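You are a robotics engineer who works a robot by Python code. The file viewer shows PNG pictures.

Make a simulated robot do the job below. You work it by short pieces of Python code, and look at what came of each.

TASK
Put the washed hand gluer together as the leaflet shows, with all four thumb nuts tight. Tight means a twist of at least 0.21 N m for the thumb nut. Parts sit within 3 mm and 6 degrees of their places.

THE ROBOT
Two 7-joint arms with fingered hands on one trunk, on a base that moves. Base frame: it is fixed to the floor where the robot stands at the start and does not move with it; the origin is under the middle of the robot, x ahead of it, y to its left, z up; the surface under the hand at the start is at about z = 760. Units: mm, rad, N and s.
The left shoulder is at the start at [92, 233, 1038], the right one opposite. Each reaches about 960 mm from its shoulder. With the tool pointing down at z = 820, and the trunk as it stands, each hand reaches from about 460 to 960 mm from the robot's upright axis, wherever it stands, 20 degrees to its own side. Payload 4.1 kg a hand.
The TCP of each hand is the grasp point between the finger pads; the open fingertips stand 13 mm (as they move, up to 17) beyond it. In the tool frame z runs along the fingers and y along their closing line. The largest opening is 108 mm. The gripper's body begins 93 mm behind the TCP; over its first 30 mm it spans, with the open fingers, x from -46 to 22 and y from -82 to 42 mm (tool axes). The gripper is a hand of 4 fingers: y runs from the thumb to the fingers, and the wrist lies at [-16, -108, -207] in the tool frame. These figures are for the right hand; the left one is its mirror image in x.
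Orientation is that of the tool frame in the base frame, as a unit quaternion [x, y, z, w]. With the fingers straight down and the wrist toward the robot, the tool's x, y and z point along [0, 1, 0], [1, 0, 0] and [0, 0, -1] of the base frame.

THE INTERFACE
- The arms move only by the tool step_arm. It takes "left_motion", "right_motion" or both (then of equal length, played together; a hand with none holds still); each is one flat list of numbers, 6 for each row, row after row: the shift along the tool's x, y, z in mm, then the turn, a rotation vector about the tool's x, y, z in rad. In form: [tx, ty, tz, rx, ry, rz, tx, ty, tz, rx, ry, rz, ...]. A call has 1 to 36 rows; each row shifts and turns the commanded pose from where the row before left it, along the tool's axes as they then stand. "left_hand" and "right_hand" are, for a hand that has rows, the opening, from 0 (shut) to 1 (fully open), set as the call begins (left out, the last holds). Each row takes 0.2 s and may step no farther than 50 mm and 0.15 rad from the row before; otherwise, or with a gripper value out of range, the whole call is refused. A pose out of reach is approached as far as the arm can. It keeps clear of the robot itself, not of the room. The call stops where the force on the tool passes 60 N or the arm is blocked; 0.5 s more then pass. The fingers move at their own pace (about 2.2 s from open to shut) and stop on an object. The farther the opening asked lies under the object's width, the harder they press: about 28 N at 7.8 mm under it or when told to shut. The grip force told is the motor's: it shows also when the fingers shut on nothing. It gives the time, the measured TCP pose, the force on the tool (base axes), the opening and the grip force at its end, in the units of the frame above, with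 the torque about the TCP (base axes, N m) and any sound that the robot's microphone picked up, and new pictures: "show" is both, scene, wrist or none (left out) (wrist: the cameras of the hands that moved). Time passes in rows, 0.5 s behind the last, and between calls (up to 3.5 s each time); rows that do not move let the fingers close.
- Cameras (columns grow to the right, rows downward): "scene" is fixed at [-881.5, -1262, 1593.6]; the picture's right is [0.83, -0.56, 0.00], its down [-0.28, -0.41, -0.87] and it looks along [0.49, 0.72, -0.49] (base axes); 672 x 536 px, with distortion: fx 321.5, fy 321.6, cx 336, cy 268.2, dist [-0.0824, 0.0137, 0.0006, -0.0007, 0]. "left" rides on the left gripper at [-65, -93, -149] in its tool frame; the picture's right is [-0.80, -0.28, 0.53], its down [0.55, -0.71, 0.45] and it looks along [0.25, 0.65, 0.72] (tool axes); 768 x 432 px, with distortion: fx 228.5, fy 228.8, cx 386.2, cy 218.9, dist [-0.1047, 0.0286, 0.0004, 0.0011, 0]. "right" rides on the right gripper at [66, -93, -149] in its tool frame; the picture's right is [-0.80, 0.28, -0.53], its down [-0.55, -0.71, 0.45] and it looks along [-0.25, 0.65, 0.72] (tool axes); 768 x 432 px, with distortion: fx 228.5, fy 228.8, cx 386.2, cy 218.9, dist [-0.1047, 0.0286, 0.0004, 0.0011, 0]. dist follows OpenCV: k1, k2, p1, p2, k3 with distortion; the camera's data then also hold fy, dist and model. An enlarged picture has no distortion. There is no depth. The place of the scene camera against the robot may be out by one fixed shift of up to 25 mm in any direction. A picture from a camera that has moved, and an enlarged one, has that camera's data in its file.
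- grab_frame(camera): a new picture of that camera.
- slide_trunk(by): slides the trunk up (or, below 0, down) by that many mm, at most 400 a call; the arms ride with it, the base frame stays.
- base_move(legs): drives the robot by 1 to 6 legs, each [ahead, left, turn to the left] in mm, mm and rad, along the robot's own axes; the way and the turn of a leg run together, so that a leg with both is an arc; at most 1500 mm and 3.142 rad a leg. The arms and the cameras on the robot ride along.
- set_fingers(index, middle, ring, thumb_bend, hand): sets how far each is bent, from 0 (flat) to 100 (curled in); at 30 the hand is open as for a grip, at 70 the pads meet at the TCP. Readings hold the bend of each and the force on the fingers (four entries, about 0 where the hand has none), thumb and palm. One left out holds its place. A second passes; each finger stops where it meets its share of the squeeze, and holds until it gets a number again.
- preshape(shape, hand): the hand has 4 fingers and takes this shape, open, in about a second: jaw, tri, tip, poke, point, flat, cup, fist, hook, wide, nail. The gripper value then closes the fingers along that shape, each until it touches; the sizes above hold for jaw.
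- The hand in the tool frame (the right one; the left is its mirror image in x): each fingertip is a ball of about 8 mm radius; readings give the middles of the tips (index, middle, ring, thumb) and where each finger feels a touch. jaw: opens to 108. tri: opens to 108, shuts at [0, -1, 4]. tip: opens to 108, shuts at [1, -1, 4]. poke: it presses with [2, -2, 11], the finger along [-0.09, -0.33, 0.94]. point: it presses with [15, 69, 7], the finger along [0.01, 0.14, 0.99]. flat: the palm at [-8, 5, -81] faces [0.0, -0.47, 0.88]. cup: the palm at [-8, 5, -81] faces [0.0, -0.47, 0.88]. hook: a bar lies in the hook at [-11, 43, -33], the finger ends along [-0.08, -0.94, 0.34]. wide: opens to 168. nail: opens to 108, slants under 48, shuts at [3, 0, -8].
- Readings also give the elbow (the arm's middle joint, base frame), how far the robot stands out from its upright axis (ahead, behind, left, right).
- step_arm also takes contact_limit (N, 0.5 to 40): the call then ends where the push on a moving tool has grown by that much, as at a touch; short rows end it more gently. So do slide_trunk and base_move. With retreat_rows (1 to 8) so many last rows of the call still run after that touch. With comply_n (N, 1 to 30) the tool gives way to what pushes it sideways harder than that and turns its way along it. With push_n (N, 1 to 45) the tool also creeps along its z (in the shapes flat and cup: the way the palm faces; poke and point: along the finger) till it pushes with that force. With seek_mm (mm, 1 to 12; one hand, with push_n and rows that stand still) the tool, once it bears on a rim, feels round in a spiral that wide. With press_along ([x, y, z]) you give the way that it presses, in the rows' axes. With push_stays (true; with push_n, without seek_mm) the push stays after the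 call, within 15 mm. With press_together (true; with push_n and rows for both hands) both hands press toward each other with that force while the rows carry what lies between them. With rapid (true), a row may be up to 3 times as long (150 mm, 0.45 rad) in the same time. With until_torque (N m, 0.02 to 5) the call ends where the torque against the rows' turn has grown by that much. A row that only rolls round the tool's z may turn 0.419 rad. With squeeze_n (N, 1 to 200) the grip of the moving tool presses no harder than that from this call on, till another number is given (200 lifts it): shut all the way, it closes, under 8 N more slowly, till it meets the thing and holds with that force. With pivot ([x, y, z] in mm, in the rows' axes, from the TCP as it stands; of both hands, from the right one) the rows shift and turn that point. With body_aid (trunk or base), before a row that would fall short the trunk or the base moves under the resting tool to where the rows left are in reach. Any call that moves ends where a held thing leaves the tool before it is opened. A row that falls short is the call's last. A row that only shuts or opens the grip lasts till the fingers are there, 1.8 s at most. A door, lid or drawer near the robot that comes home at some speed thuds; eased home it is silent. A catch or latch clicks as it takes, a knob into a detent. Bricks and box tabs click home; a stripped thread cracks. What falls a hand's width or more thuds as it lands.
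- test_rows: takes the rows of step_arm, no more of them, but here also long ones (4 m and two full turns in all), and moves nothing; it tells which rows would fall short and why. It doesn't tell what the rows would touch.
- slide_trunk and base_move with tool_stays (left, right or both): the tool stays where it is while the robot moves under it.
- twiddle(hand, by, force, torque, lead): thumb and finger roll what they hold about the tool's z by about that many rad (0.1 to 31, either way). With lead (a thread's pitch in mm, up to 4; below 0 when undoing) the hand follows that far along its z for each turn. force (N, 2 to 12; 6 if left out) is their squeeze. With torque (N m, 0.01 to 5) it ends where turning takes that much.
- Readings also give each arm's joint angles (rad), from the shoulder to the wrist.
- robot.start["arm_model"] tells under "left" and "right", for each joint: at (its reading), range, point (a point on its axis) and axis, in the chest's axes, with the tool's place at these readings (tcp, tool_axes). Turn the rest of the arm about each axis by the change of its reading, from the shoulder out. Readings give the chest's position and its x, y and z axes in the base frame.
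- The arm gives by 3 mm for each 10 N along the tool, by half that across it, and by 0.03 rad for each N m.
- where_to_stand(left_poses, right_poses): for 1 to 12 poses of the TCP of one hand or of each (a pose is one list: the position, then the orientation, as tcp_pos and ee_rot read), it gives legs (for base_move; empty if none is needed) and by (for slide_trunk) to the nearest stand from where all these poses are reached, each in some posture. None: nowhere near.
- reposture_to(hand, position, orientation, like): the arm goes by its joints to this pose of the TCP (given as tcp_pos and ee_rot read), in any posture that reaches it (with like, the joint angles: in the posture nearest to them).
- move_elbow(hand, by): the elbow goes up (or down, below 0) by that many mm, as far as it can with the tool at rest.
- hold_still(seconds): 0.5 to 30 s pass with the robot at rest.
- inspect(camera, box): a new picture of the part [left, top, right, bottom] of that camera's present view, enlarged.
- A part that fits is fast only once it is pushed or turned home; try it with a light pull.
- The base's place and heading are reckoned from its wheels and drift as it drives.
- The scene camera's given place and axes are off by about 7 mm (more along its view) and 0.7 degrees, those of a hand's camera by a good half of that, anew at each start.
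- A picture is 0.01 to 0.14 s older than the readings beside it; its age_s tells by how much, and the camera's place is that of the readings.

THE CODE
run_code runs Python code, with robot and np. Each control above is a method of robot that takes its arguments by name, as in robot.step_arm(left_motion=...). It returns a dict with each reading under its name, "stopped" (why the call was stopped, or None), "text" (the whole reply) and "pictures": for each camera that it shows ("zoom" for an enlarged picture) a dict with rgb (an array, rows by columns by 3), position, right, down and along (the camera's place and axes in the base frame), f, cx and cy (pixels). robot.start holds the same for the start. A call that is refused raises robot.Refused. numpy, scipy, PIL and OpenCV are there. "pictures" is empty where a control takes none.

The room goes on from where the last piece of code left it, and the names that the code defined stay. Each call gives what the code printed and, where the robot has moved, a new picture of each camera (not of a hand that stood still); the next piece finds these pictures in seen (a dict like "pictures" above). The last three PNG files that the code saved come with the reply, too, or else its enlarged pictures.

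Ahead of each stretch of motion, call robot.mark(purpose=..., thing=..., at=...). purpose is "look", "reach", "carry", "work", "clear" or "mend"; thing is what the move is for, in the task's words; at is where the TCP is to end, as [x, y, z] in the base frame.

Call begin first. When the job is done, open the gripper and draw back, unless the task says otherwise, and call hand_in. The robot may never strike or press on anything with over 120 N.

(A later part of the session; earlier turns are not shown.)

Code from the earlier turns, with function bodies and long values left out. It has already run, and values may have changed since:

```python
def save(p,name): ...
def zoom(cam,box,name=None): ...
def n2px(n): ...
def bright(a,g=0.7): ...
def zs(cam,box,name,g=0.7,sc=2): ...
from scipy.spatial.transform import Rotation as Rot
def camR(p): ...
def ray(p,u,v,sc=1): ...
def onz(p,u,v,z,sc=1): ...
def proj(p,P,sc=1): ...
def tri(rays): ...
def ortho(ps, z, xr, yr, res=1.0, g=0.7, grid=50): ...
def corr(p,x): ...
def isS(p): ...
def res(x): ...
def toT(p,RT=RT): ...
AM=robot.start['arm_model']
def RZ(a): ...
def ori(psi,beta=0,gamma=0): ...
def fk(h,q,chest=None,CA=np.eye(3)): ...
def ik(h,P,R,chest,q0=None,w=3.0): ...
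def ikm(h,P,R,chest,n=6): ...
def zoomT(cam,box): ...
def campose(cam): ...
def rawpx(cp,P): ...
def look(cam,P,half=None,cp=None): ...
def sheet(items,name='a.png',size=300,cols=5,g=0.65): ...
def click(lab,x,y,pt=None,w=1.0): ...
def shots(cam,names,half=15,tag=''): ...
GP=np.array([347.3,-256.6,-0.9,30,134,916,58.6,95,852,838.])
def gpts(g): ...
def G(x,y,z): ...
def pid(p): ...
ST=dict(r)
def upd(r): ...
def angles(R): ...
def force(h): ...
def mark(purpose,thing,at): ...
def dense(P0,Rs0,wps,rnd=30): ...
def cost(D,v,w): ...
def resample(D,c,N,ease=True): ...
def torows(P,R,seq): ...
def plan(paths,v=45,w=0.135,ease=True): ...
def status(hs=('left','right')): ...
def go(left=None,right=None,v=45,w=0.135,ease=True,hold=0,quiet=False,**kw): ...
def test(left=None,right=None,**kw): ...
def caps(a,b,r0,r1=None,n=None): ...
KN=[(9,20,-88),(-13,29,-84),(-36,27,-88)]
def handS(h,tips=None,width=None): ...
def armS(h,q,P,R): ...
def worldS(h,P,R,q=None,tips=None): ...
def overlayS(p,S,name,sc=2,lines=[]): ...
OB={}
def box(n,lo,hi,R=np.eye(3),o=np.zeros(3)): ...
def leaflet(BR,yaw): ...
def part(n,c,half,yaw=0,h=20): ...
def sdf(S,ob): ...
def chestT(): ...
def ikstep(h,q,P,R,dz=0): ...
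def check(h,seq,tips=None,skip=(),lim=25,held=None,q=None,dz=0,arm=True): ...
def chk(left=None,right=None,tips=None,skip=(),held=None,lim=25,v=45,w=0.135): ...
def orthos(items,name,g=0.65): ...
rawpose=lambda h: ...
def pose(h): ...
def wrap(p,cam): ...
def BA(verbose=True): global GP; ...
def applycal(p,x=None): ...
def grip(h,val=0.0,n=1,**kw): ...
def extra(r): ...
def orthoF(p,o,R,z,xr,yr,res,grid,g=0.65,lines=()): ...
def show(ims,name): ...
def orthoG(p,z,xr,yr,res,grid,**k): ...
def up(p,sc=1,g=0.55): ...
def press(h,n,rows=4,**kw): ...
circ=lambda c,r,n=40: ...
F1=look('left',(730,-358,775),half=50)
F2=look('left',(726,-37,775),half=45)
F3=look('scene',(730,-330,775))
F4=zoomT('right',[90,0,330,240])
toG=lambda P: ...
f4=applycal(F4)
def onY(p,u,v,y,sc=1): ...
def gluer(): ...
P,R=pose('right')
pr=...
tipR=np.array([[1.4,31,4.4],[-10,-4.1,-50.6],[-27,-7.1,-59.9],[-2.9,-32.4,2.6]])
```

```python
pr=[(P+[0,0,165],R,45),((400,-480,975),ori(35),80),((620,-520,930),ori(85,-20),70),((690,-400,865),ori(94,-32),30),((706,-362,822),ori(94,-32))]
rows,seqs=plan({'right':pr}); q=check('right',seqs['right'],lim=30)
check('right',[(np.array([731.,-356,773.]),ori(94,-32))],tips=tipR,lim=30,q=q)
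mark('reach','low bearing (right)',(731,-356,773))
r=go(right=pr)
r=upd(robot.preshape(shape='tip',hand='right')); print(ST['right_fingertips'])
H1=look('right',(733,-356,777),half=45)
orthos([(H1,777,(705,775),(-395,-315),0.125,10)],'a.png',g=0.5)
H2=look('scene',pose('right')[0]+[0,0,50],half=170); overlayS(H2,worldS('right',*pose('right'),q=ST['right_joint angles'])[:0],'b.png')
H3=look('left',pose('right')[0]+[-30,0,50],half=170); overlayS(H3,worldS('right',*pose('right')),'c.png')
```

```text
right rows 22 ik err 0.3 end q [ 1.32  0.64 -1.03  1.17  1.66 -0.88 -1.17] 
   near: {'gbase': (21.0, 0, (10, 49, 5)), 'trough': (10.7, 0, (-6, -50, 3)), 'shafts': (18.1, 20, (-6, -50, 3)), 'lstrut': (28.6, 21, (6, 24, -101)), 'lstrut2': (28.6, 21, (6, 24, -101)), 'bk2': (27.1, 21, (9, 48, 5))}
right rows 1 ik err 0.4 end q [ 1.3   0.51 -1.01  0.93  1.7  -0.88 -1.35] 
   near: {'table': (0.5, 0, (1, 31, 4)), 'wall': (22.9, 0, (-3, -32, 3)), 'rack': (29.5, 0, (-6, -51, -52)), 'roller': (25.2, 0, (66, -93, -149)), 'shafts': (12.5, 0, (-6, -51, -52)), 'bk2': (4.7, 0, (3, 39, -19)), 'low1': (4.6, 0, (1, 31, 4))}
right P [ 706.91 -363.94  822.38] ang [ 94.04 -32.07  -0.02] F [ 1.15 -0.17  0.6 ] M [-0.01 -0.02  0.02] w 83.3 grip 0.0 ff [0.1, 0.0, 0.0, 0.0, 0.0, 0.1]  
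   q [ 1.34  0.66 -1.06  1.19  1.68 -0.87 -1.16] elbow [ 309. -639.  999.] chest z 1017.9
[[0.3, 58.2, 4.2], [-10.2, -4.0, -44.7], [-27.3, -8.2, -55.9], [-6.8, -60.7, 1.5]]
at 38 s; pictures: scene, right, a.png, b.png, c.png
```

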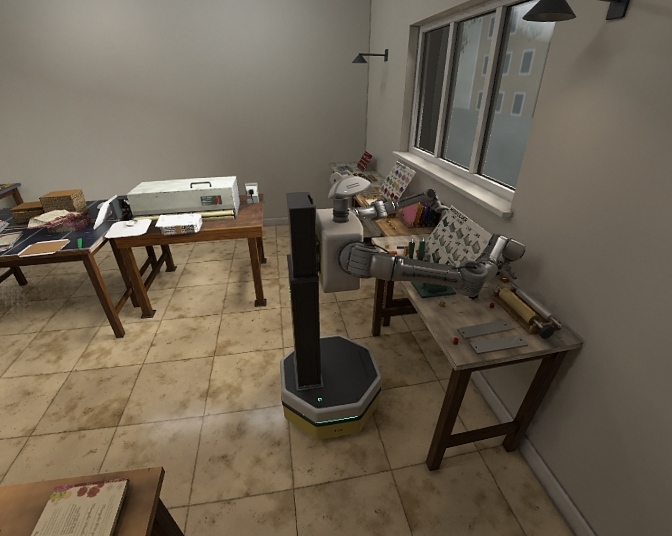

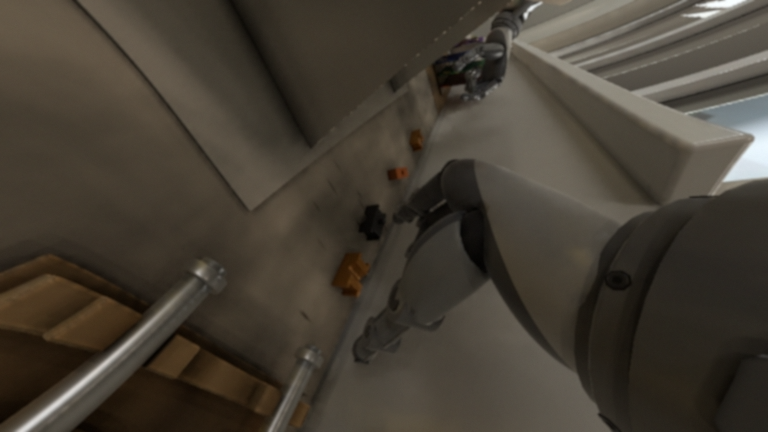

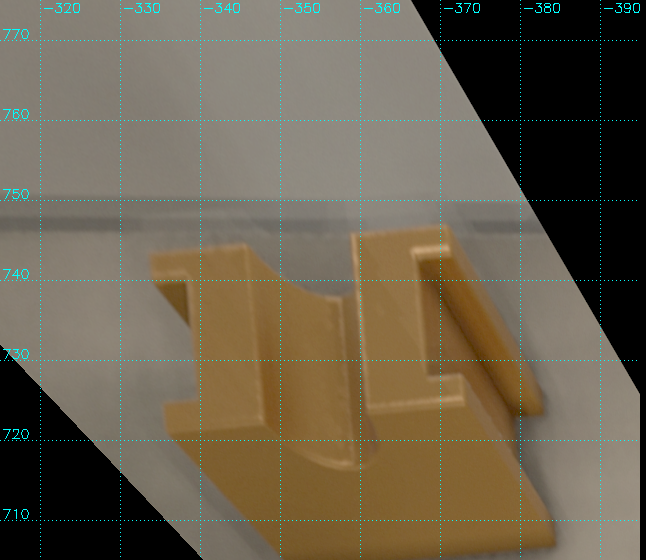

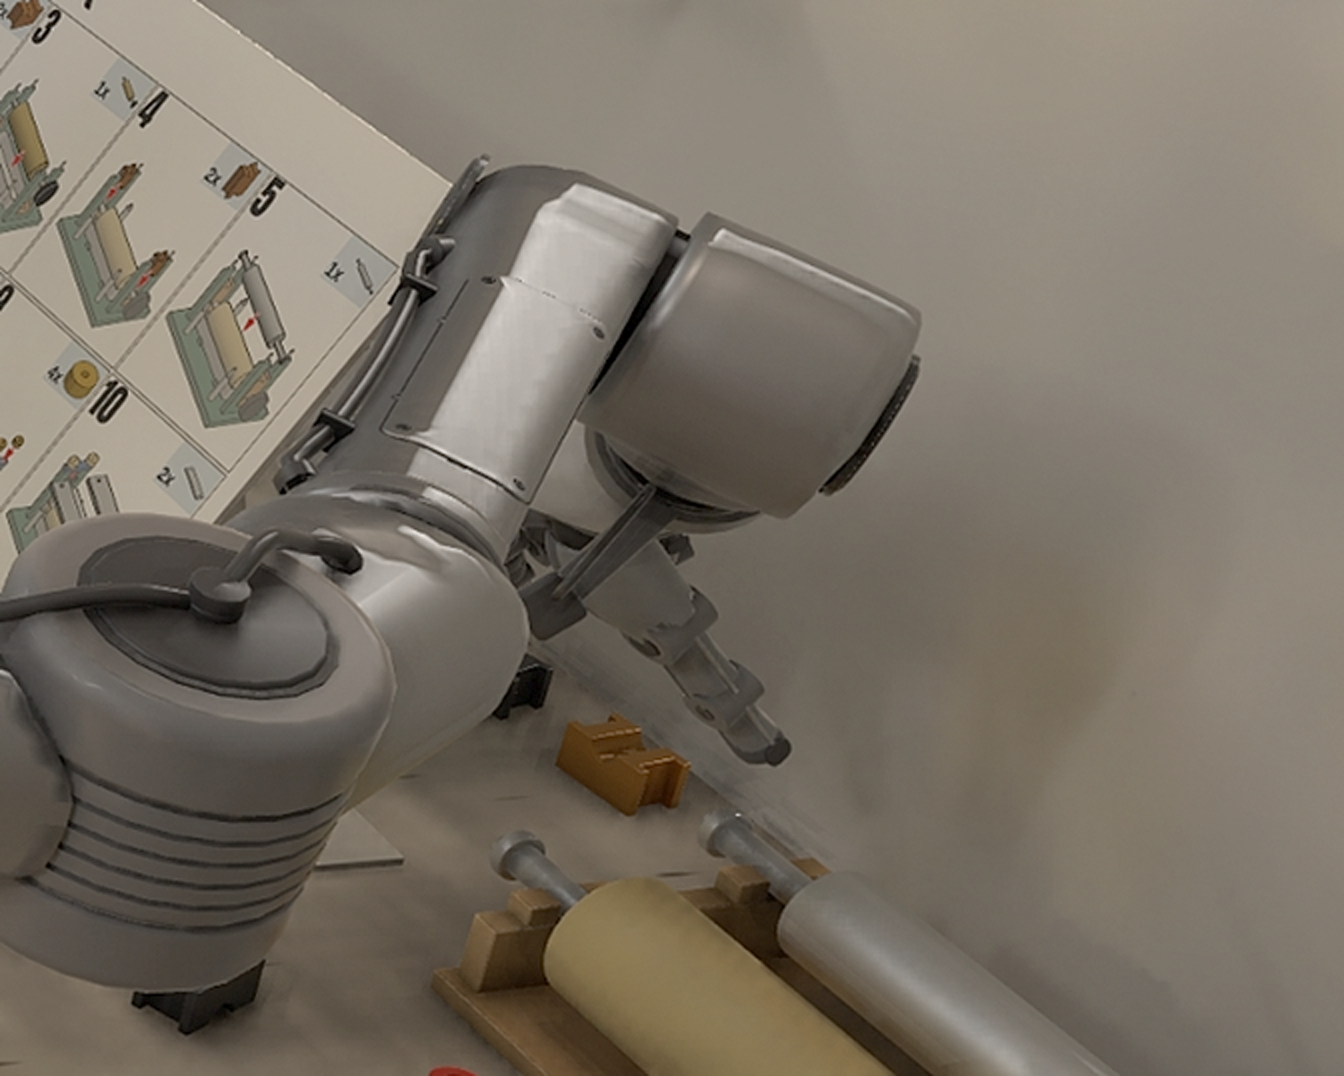

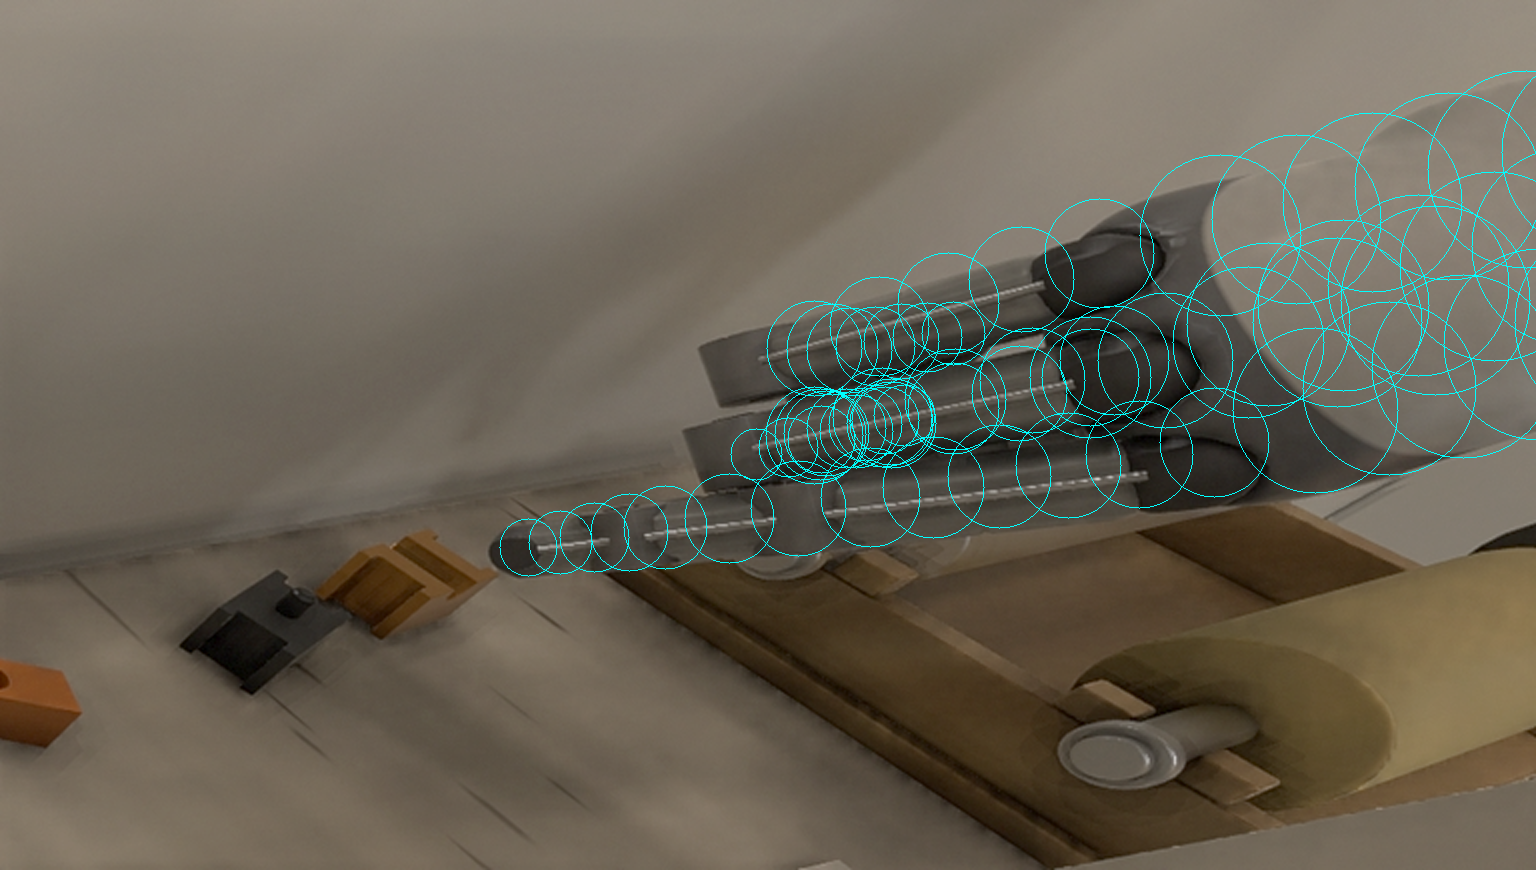

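```python
H4=look('right',pose('left')[0]+[-10,50,40],half=130); overlayS(H4,worldS('left',*pose('left')),'a.png',sc=2)
Rr=ori(94.5,-32)
r=go(right=[((722,-354,797),Rr,8),((730.8,-353.6,774.5),Rr)],v=9,right_hand=0.44)
mark('work','low bearing (pinch)',(730.8,-353.6,774.5))
r=grip('right',0.0,squeeze_n=12)
H5=look('right',(733,-354,777),half=45); show([up(H5,1)],'b.png')
```

```text
right P [ 729.93 -352.56  774.88] ang [ 94.06 -32.11  -0.02] F [0.29 0.34 0.1 ] M [-0.01 -0.01  0.  ] w 46.6 grip 0.0 ff [0.1, 0.0, 0.0, 0.0, 0.0, 0.0]  
   q [ 1.32  0.54 -1.03  0.98  1.69 -0.86 -1.31] elbow [ 319. -597.  972.] chest z 1017.9
right P [ 731.03 -353.16  775.49] ang [ 94.54 -31.96  -0.  ] F [-0.43  0.25  0.9 ] M [ 0.02 -0.    0.  ] w 28.7 grip 12.3 ff [9.1, 0.1, 0.0, 0.1, 9.4, 0.1] [[0.5, 14.3, 4.3], None, None, [-1.6, -18.4, 0.0]] 
   q [ 1.32  0.53 -1.03  0.97  1.7  -0.87 -1.33] elbow [ 318. -593.  976.] chest z 1017.9
   tips [[0.7, 18.1, 4.6], [-8.9, -4.3, -53.3], [-25.8, -7.4, -62.1], [-1.0, -22.0, 2.7]]
at 42 s; pictures: scene, right, a.png, b.png
```

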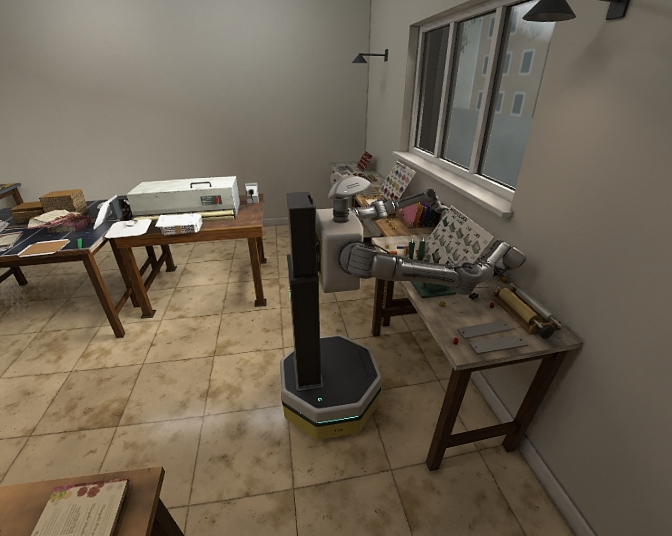

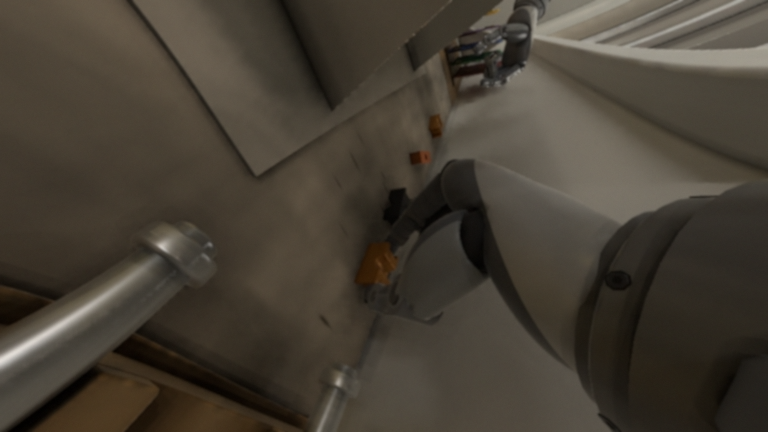

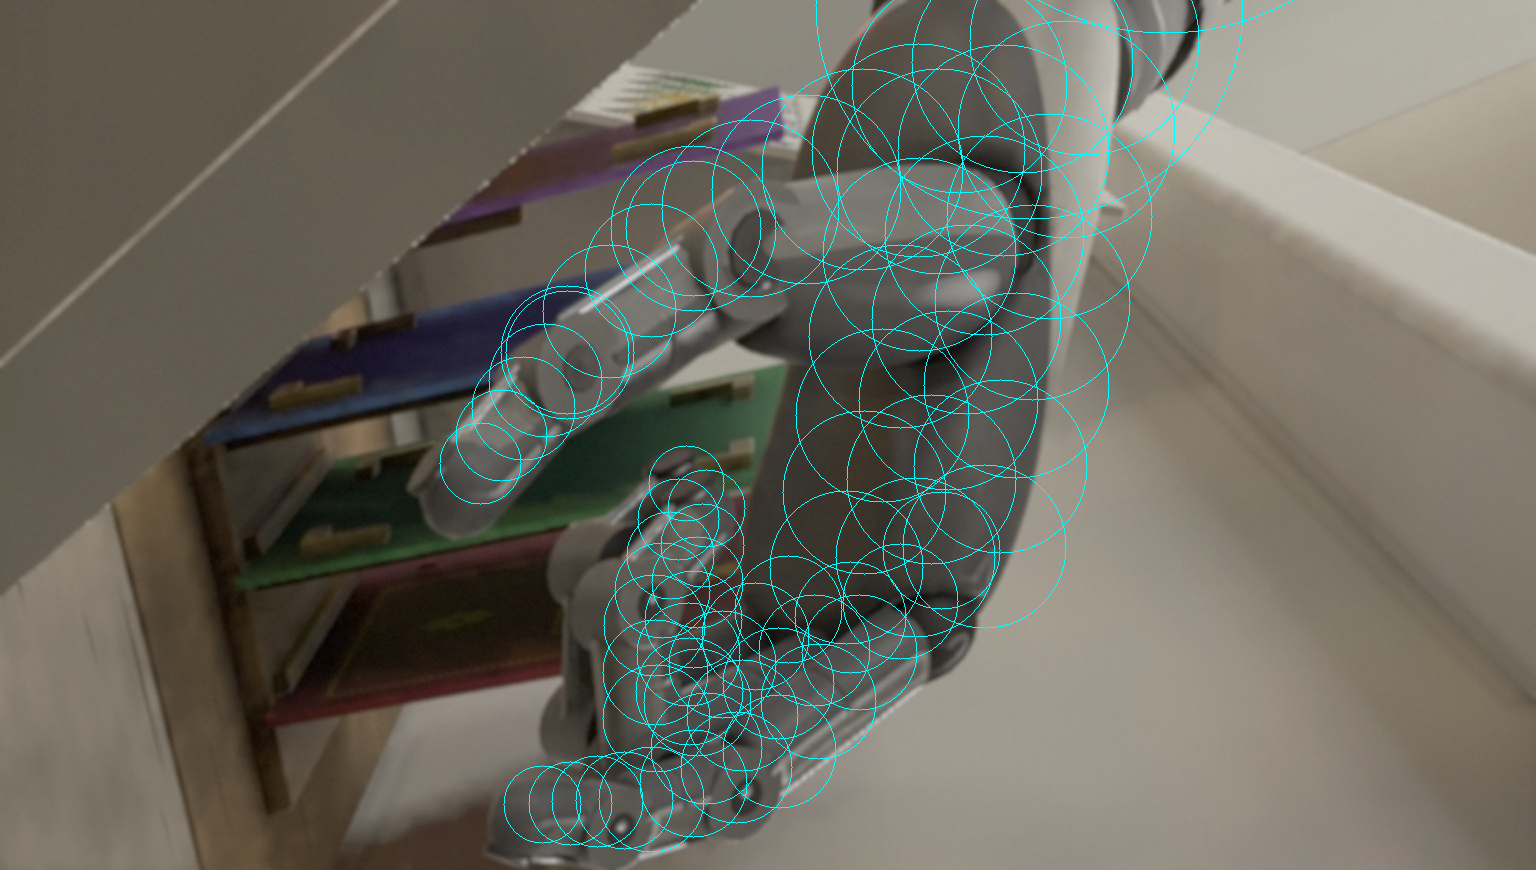

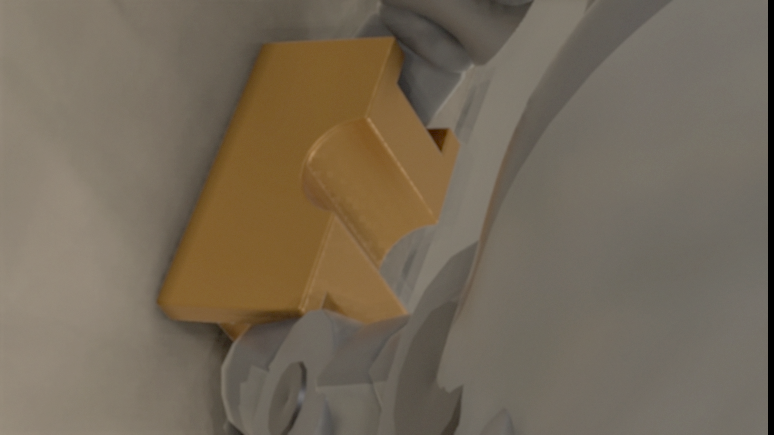

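```python
def handS(h,tips=None,width=None):
    if tips is None:
        tips=np.array(ST[h+'_fingertips'],float)*([1,1,1] if h=='right' else [-1,1,1])
    tips=np.array(tips,float); S=[]
    for k,t in zip(KN,tips[:3]):
        k=np.array(k,float); d=np.linalg.norm(t-k); u=(t-k)/d; nrm=np.array([0,u[2],-u[1]])
        if t[2]<-30: m1=np.array([(k[0]+t[0])/2,40,-30]); m2=np.array([t[0],12,-30])
        else:
            bulge=np.sqrt(max(0,52**2-(d/2)**2))*0.75; m1=k+(t-k)*.5+nrm*bulge; m2=k+(t-k)*.78+nrm*bulge*.65
        S+=caps(k,m1,12,12)+caps(m1,m2,12,11)+caps(m2,t,11,8.5)
    k=np.array([-4,-36,-100.]); t=tips[3]; d=np.linalg.norm(t-k); bulge=np.sqrt(max(0,56**2-(d/2)**2))*0.6; u=(t-k)/d; nrm=-np.array([0,u[2],-u[1]])
    m1=k+(t-k)*.42+nrm*bulge; m2=k+(t-k)*.76+nrm*bulge*.6
    S+=caps(k,m1,21,16)+caps(m1,m2,14,13)+caps(m2,t,13,9)
    for x in(6,-13,-33): S+=caps((x,24,-101),(x*.8-3,-50,-135),17,22)
    S+=caps((-16,-58,-140),(-16,-108,-207),42,52)+[np.array([68,-98,-156,22.])]
    S=np.array(S)
    if h=='left': S[:,0]*=-1
    return S
def armS(h,q,P,R):
    ch,CA=chestT(); _,Rt,pts=fk(h,q,ch,CA); W=P+R@np.array([-16 if h=='right' else 16,-108,-207])
    m=AM[h]; Rr=np.eye(3)
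    for i in range(5): a=np.array(m['axis'][i]); Rr=Rr@Rot.from_rotvec(a/np.linalg.norm(a)*(q[i]-m['at'][i])).as_matrix()
    a6=CA@Rr@np.array(m['axis'][5])
    return np.array(caps(pts[3],W,64,48)+caps(W-a6*28,W+a6*28,47,47,3)+caps(pts[1],pts[3],65,65))
del OB['low1']
P,R=pose('right')
pr=[(P+[-12,0,45],R,25),((660,-440,865),R,40),((520,-545,850),R,40),((440,-545,815),R,15),((440,-545,781),R)]
chk(right=pr,held=[(0,-2,5,22)],lim=22)
```

```text
right rows 12 ik err 0.3 end q [ 0.8   1.45 -0.92  2.22  1.58 -0.61 -0.95] 
   near: {'table': (-5.2, 11, (0, -2, 5)), 'wall': (16.0, 0, (0, -2, 5)), 'bk2': (16.9, 0, (3, 30, -16)), 'shafts': (19.0, 3, (0, -2, 5)), 'roller': (6.9, 5, (0, -2, 5))}
  test: every row is in reach | right fingertips at the last pose, as now bent (base frame): [[204.0, -653.0, 776.0], [175.0, -667.0, 830.0], [185.0, -674.0, 846.0], [192.0, -691.0, 777.0]]
at 42 s; pictures: scene
```

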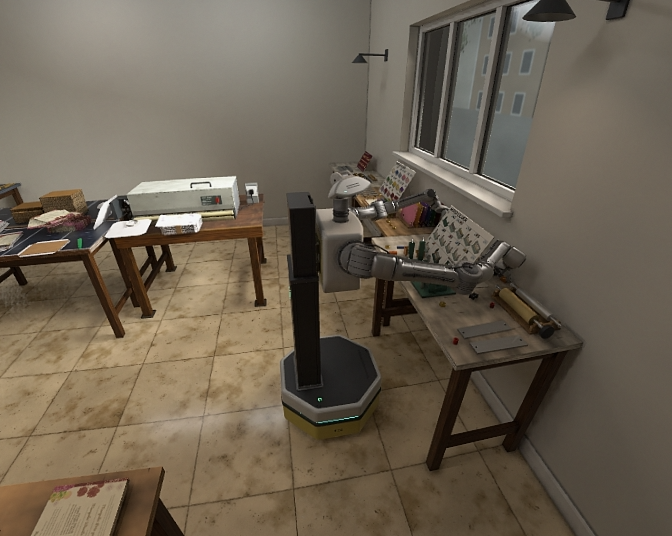

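```python
mark('carry','low bearing (to the open, for a grip across it)',(440,-545,775.5))
pr=[(P+[-12,0,50],R,25),((660,-440,878),R,40),((520,-545,865),R,40),((440,-545,820),R,15),((440,-545,781),R)]
r=go(right=pr,v=40)
P2,_=pose('right')
r=go(right=[(P2+[0,0,-9],R)],v=3,ease=False,contact_limit=2.5)
```

```text
right P [ 438.27 -544.37  779.39] ang [ 94.38 -32.    -0.22] F [ 0.82  0.12 -0.2 ] M [ 0.04 -0.01  0.01] w 26.7 grip 11.9 ff [10.6, 0.0, 0.0, 0.0, 11.7, 0.1] [[0.0, 14.2, 2.6], None, None, [-1.3, -17.5, 0.7]] 
   q [ 0.88  1.48 -1.02  2.24  1.57 -0.57 -0.92] elbow [  84. -872. 1030.] chest z 1014.0
STOPPED stopped in row 3 (right hand): the force on the tool changed by as much as was asked; the commanded pose now lies on the row's line, as far along as the tool got
  >> stopped in row 3 (right hand): the force on the tool changed by as much as was asked; the commanded pose now lies on the row's line, as far along as the tool got
right P [ 438.46 -543.17  775.48] ang [ 94.54 -32.01  -0.05] F [-0.09 -0.04  0.7 ] M [ 0.02 -0.    0.02] w 26.8 grip 12.3 ff [11.1, 0.1, 0.0, 0.0, 12.9, 0.0] [[0.1, 14.2, 3.0], None, None, [-0.7, -16.9, 0.4]] 
   q [ 0.88  1.47 -1.02  2.24  1.56 -0.56 -0.92] elbow [  86. -872. 1028.] chest z 1014.0
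at 47 s; pictures: scene, right
```

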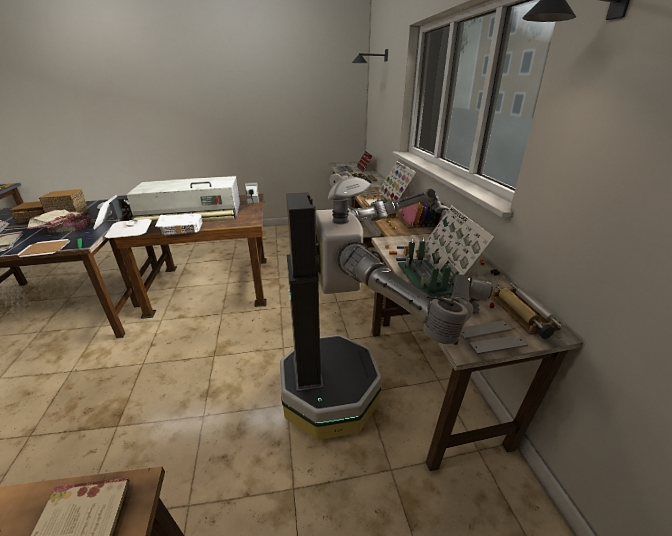

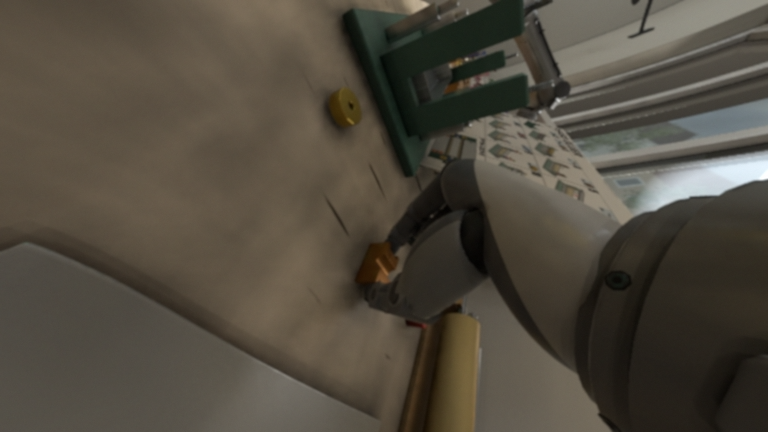

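```python
def shape(h,s):
    r=upd(robot.preshape(shape=s,hand=h)); 
    if r['stopped']: print('STOPPED',r['stopped'])
    return r
def Hblk(c=(0,0),yaw=0,L=19,W=11,gl=15,gw=7.5):
    pts=[(L,W),(L,gw),(gl,gw),(gl,-gw),(L,-gw),(L,-W),(-L,-W),(-L,-gw),(-gl,-gw),(-gl,gw),(-L,gw),(-L,W),(L,W)]
    return [tuple((RZ(yaw)@np.array([x,y,0]))[:2]+np.array(c[:2])) for x,y in pts]
def orthoT(p,z,c,half,res=0.125,grid=10,**k):
    hx,hy=(half,half) if np.isscalar(half) else half
    return orthoF(p,np.zeros(3),np.eye(3),z,(round(c[0]-hx),round(c[0]+hx)),(round(c[1]-hy),round(c[1]+hy)),res,grid,**k)
P,R=pose('right')
mark('reach','low bearing (grip across it)',(441,-537,775))
r=grip('right',0.46)
r=go(right=[(P+[-4,0,26],R,10),((441,-538,815),ori(4.5))],v=30,w=0.145)
shape('right','jaw')
J1=look('right',(440,-544,778),half=45)
show([orthoT(J1,778,(440,-544),30,lines=[Hblk((440.4,-544),94.5)])],'a.png')
```

```text
right P [ 438.65 -543.09  775.32] ang [ 94.53 -32.07  -0.08] F [ 0.08 -0.18 -0.4 ] M [ 0.   -0.01 -0.02] w 50.7 grip 0.1 ff [0.0, 0.1, 0.1, 0.0, 0.1, 0.0]  
   q [ 0.87  1.47 -1.02  2.24  1.56 -0.56 -0.92] elbow [  88. -874. 1027.] chest z 1014.0
   tips [[-0.3, 32.5, 3.7], [-9.0, -4.0, -51.0], [-27.5, -7.7, -60.0], [-3.9, -34.2, 2.5]]
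right P [ 440.45 -538.84  814.41] ang [4.03 0.07 0.05] F [-0.3  0.2  1.1] M [-0.   -0.02  0.  ] w 51.5 grip 0.1 ff [0.1, 0.1, 0.0, 0.0, 0.0, 0.1]  
   q [ 0.84  1.23 -0.83  2.34  0.85 -1.4   1.19] elbow [ 139. -841.  966.] chest z 1014.0
at 53 s; pictures: scene, right, a.png
```

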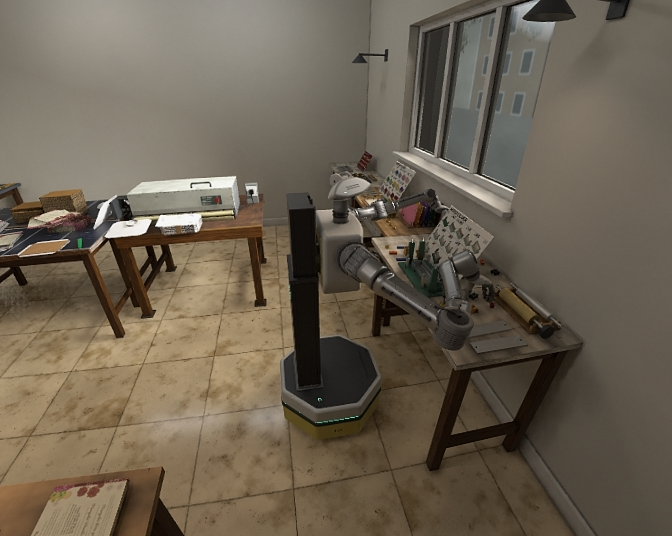

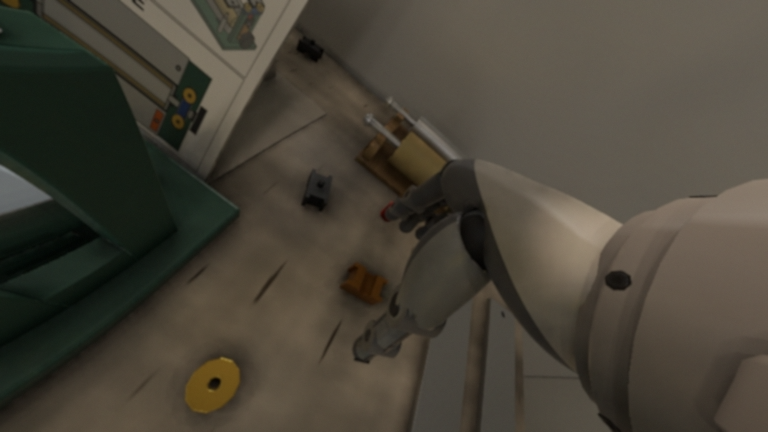

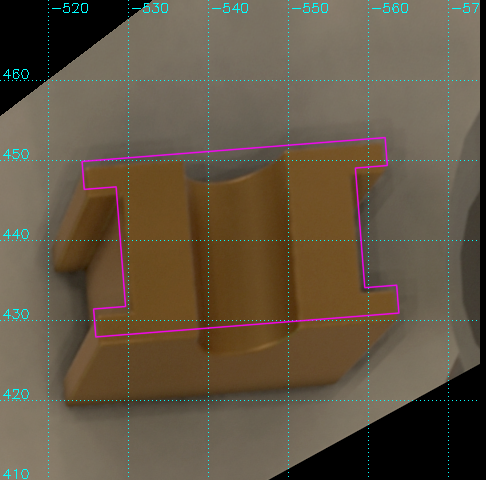

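```python
Rr=ori(4.3)
r=go(right=[((441,-537.1,774.5),Rr)],v=9,right_hand=0.33)
mark('work','low bearing (grip)',(441,-537.1,774.5))
r=grip('right',0.0,squeeze_n=15)
J2=look('right',(440,-544,778),half=45)
show([orthoT(J2,778,(440,-544),30,lines=[Hblk((440,-544.2),94.3)]),up(J2)],'a.png')
```

```text
right P [ 441.03 -537.59  773.57] ang [ 4.13 -0.06  0.14] F [-0.31 -0.56 -0.3 ] M [-0.04 -0.01 -0.02] w 36.1 grip 0.0 ff [0.1, 0.0, 0.1, 0.0, 0.1, 0.0]  
   q [ 0.77  1.2  -0.88  2.31  0.74 -1.34  1.19] elbow [ 137. -837.  941.] chest z 1013.8
right P [ 440.92 -536.6   773.95] ang [ 4.2  -0.08  0.12] F [-0.25 -0.97 -0.5 ] M [ 0.02 -0.01  0.02] w 18.4 grip 15.0 ff [7.8, 3.8, 3.0, 0.1, 14.5, 0.0] [[7.8, 10.1, 4.5], [-9.1, 8.9, 4.1], [-25.6, 6.9, 0.4], [-0.5, -13.2, 2.8]] 
   q [ 0.77  1.2  -0.88  2.31  0.74 -1.35  1.2 ] elbow [ 137. -837.  941.] chest z 1013.8
   tips [[8.2, 15.2, 3.4], [-10.2, 14.4, 4.0], [-28.6, 13.4, 1.5], [-1.0, -19.1, 2.9]]
at 56 s; pictures: scene, right, a.png
```

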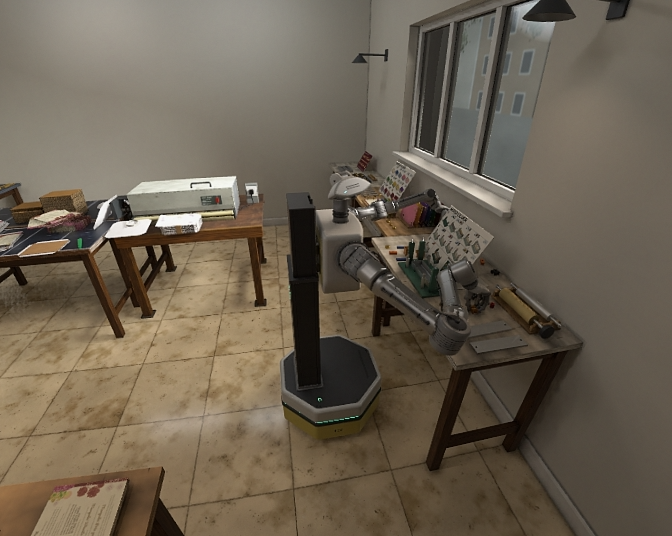

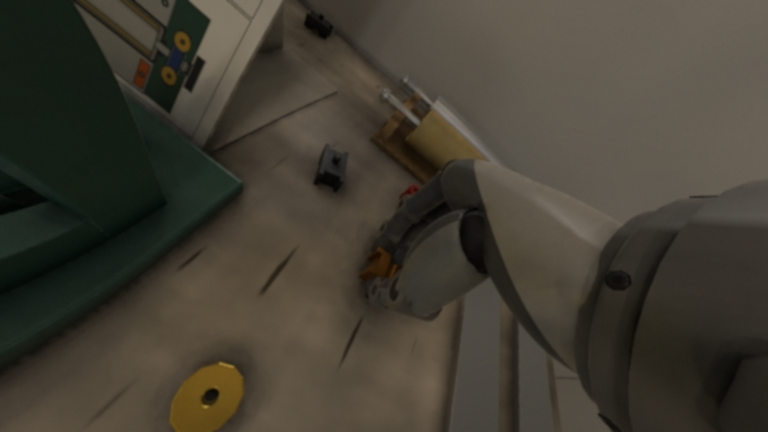

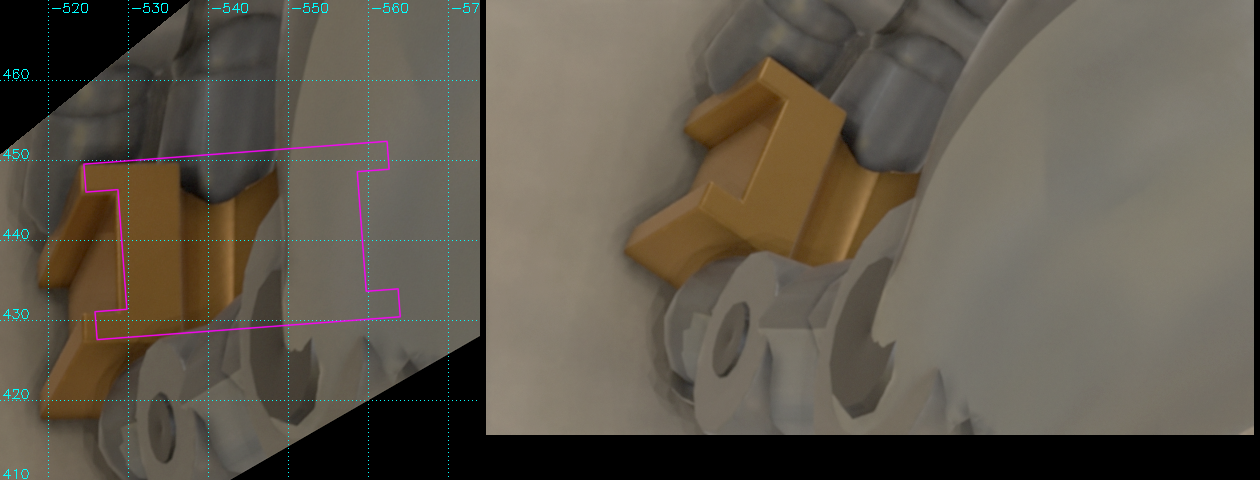

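```python
HELD={}
def sethold(h,c,yaw):
    P,R=pose(h); HELD[h]=(R.T@(np.array(c,float)-P),R.T@RZ(yaw)); print('held at',HELD[h][0])
def heldpose(h):
    P,R=pose(h); return P+R@HELD[h][0],R@HELD[h][1]
def toolfor(h,c,yaw):
    R=RZ(yaw)@HELD[h][1].T; return np.array(c,float)-R@HELD[h][0],R
sethold('right',(438.9,-543.3,778),91.0)   # reference: middle of the top face
Pt,Rt=toolfor('right',G(0,-135,920),GP[2]+180); print(Pt,angles(Rt))
P,R=pose('right')
pr=[(P+[0,0,70],R,40),((390,-500,950),ori(60),50),(Pt+[0,0,34],Rt,18),(Pt,Rt)]
chk(right=pr,held=[(-6.5+dx,-2.5,5,12) for dx in(-10,10)],lim=15)
mark('carry','low bearing',Pt-[0,0,75])
r=go(right=pr,v=36)
it=shots('right',['sFR','sBR','sFL','sBL','pFR','pFL','pBL'],half=12,tag='5'); sheet(it,'a.png',size=220,cols=7)
rect=lambda x0,x1,y0,y1:[(x0,y0),(x1,y0),(x1,y1),(x0,y1),(x0,y0)]
def slotview(h,side,name='b.png',shapefn=Hblk):
    c,Rb=heldpose(h); cg=toG(c); yw=np.degrees(np.arctan2(Rb[1,0],Rb[0,0]))-GP[2]; print('held in G',cg,'yaw',round(yw,2),'tilt',np.degrees(Rb[:2,2]))
    p=look(h,G(0,side*135,900),half=55); y=side*135
    ims=[orthoG(p,cg[2],(-45,45),(y-25,y+25),0.125,10,g=.55,lines=[shapefn(cg,yw)]),
         orthoG(p,897,(-50,45),(y-25,y+25),0.125,10,g=.55,lines=[rect(s*18,s*40.5,y-4.5,y+4.5) for s in(1,-1)]+[circ((s*30,y),3) for s in(1,-1)]),up(p)]
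    show(ims,name); return p
K1=slotview('right',-1)
```

```text
held at [-6.54 -2.51 -4.04]
[ 337.73 -390.13  915.95] [92.95 -0.08  0.12]
right rows 16 ik err 0.4 end q [ 1.15  1.11 -0.67  2.26  1.92 -1.27 -0.22] 
   near: {'table': (12.0, 0, (4, -2, 5)), 'studFR': (5.0, 15, (3, -3, 5)), 'studBR': (5.0, 15, (-16, -2, 5)), 'postFR': (3.0, 15, (3, -3, 5)), 'postBR': (3.0, 15, (-16, -2, 5))}
  test: every row is in reach | right fingertips at the last pose, as now bent (base frame): [[159.0, -473.0, 913.0], [176.0, -479.0, 913.0], [192.0, -486.0, 916.0], [156.0, -508.0, 914.0]]
right P [ 336.48 -391.62  917.03] ang [93.31 -0.03  0.23] F [ 0.29  0.88 -1.2 ] M [-0.04 -0.02 -0.03] w 17.1 grip 14.4 ff [7.7, 4.0, 2.6, 0.0, 14.3, 0.0] [[9.2, 9.9, 3.6], [-9.3, 9.3, 4.7], [-26.6, 8.8, -0.1], [-1.9, -12.9, 2.8]] 
   q [ 1.13  1.08 -0.63  2.28  1.9  -1.31 -0.2 ] elbow [ 215. -787. 1009.] chest z 1017.2
held in G [  -1.23 -136.45  921.08] yaw -179.64 tilt [0.04 0.11]
at 61 s; pictures: scene, right, a.png, b.png
```

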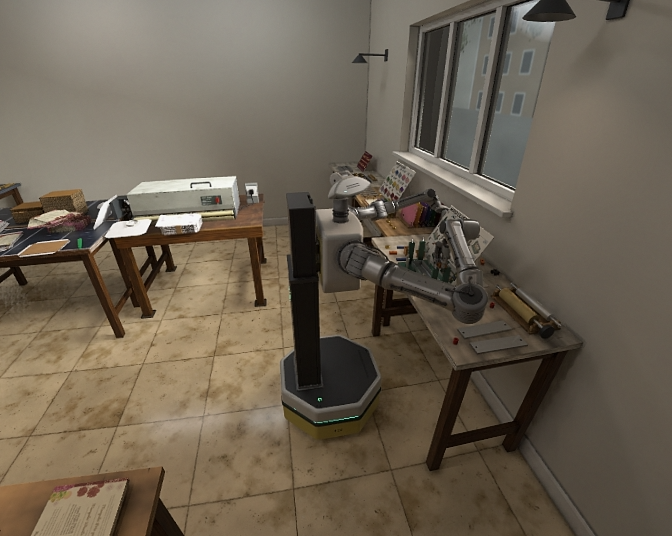

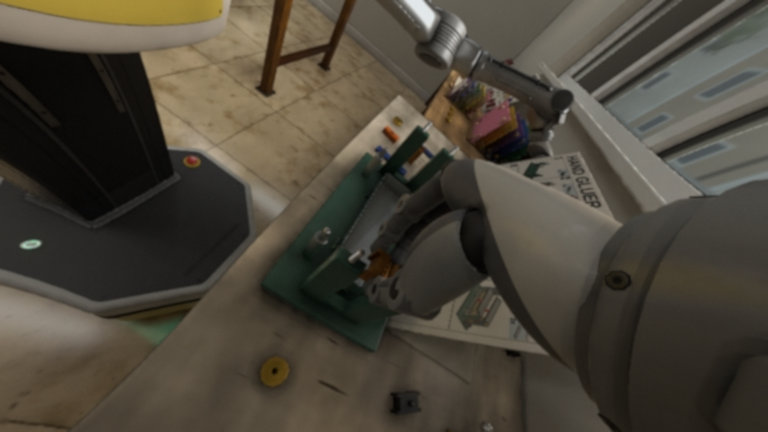

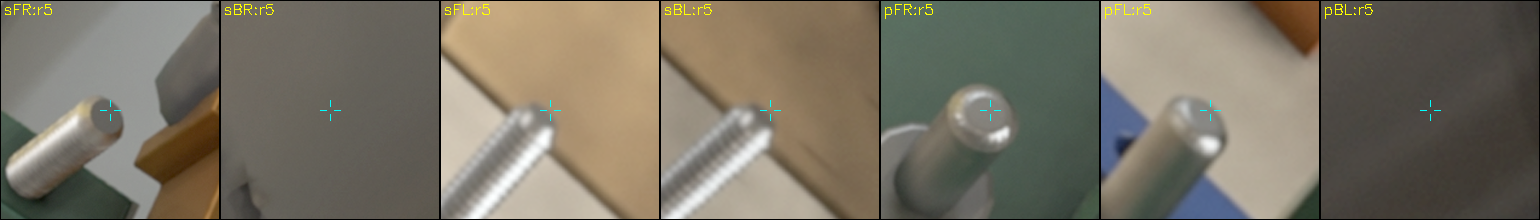

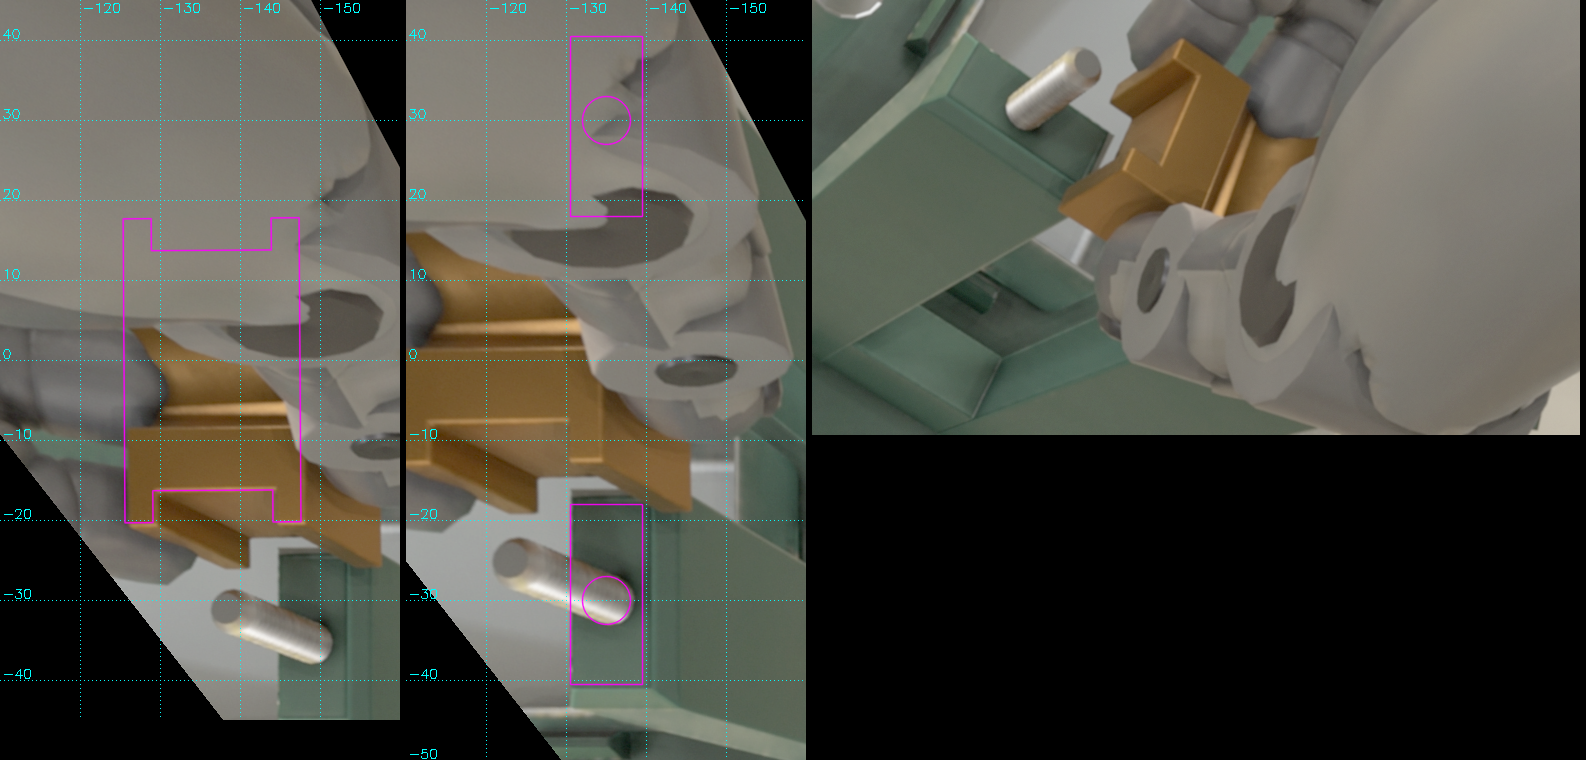

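```python
for l,x,y in [('sFR:r5',104,116),('sFL:r5',536,116),('sBL:r5',755,116),('pFR:r5',984,112),('pFL:r5',1201,120)]: click(l,x,y)
def adjust(h,dx,dy,dyaw=0,dz=0):
    """tool pose that shifts the held thing by dx,dy,dz and turns it about its own middle"""
    P,R=pose(h); c=P+R@HELD[h][0] if h in HELD else P; Q=RZ(dyaw); return c+Q@(P-c)+[dx,dy,dz],Q@R
Pa,Ra=adjust('right',1.4,1.6,-0.9)
r=go(right=[(Pa+[0,0,-3],Ra,1),(np.r_[Pa[:2],839],Ra)],v=4.5,contact_limit=4)
K2=look('right',G(0,-135,830),half=70); show([up(K2,1.5)],'a.png')
```

```text
right P [ 338.37 -391.05  838.53] ang [92.46 -0.47  0.12] F [-2.28 -3.11  0.5 ] M [0.01 0.   0.  ] w 16.8 grip 14.7 ff [6.6, 3.6, 1.9, 0.1, 15.2, 0.0] [[9.1, 10.1, 3.6], [-8.6, 8.9, 3.7], [-26.3, 8.4, 0.4], [-1.1, -13.0, 3.3]] 
   q [ 1.01  1.07 -0.73  2.32  1.74 -1.21 -0.23] elbow [ 201. -795.  965.] chest z 1008.8
at 66 s; pictures: scene, right, a.png
```

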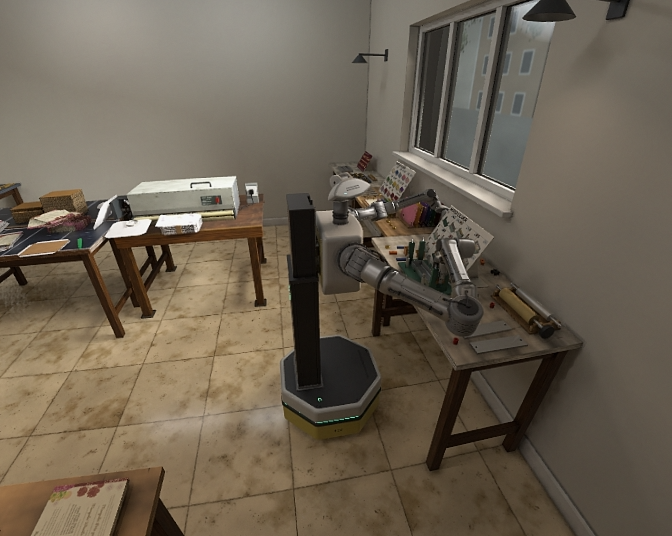

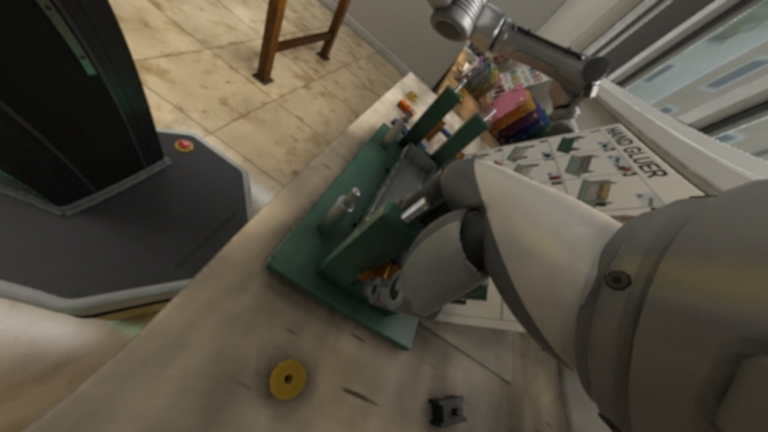

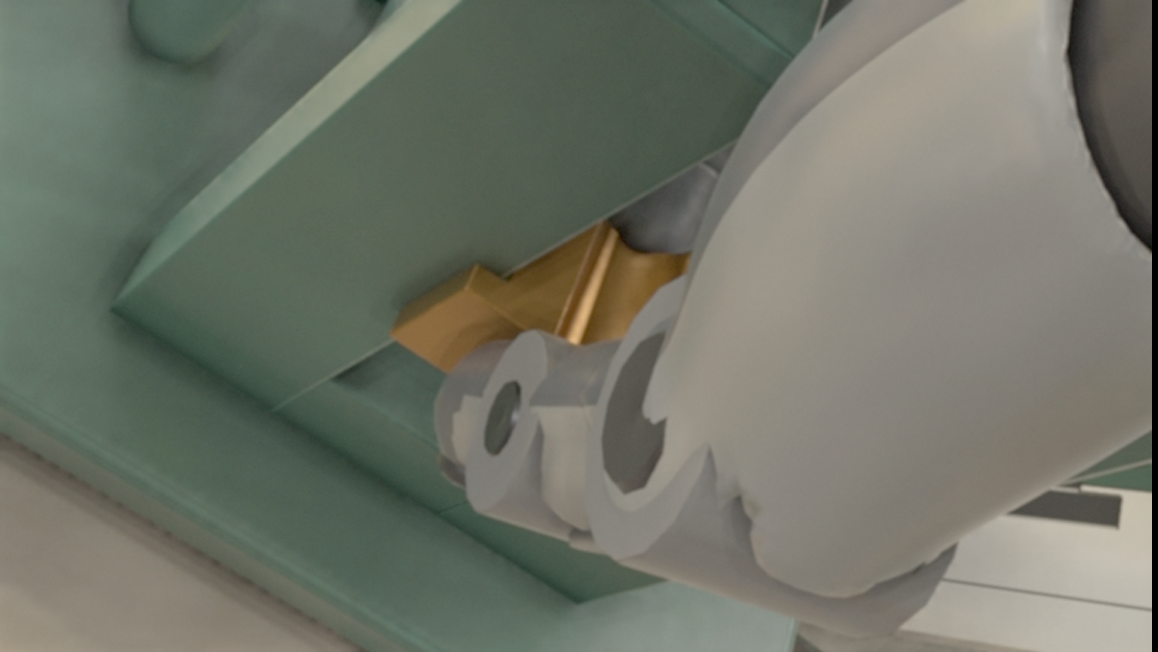

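```python
mark('clear','low bearing',pose('right')[0]+[0,0,110])
r=grip('right',0.33); HELD.pop('right')
K3=look('right',G(0,-135,805),half=60)
show([orthoG(K3,810,(-45,45),(-160,-110),0.125,10,g=.5,lines=[Hblk((0,-135),0)]),up(K3,1.3,.5)],'a.png')
```

```text
right P [ 338.51 -389.98  838.31] ang [92.42 -0.5   0.17] F [-0.41 -0.06 -0.5 ] M [-0.04  0.02  0.02] w 35.4 grip 0.0 ff [0.0, 0.0, 0.0, 0.0, 0.1, 0.0]  
   q [ 1.01  1.07 -0.74  2.32  1.74 -1.21 -0.23] elbow [ 201. -795.  965.] chest z 1008.8
   tips [[9.5, 24.8, 3.7], [-9.6, 25.4, 4.2], [-27.1, 25.8, -0.6], [-2.2, -26.0, 2.9]]
at 67 s; pictures: scene, right, a.png
```

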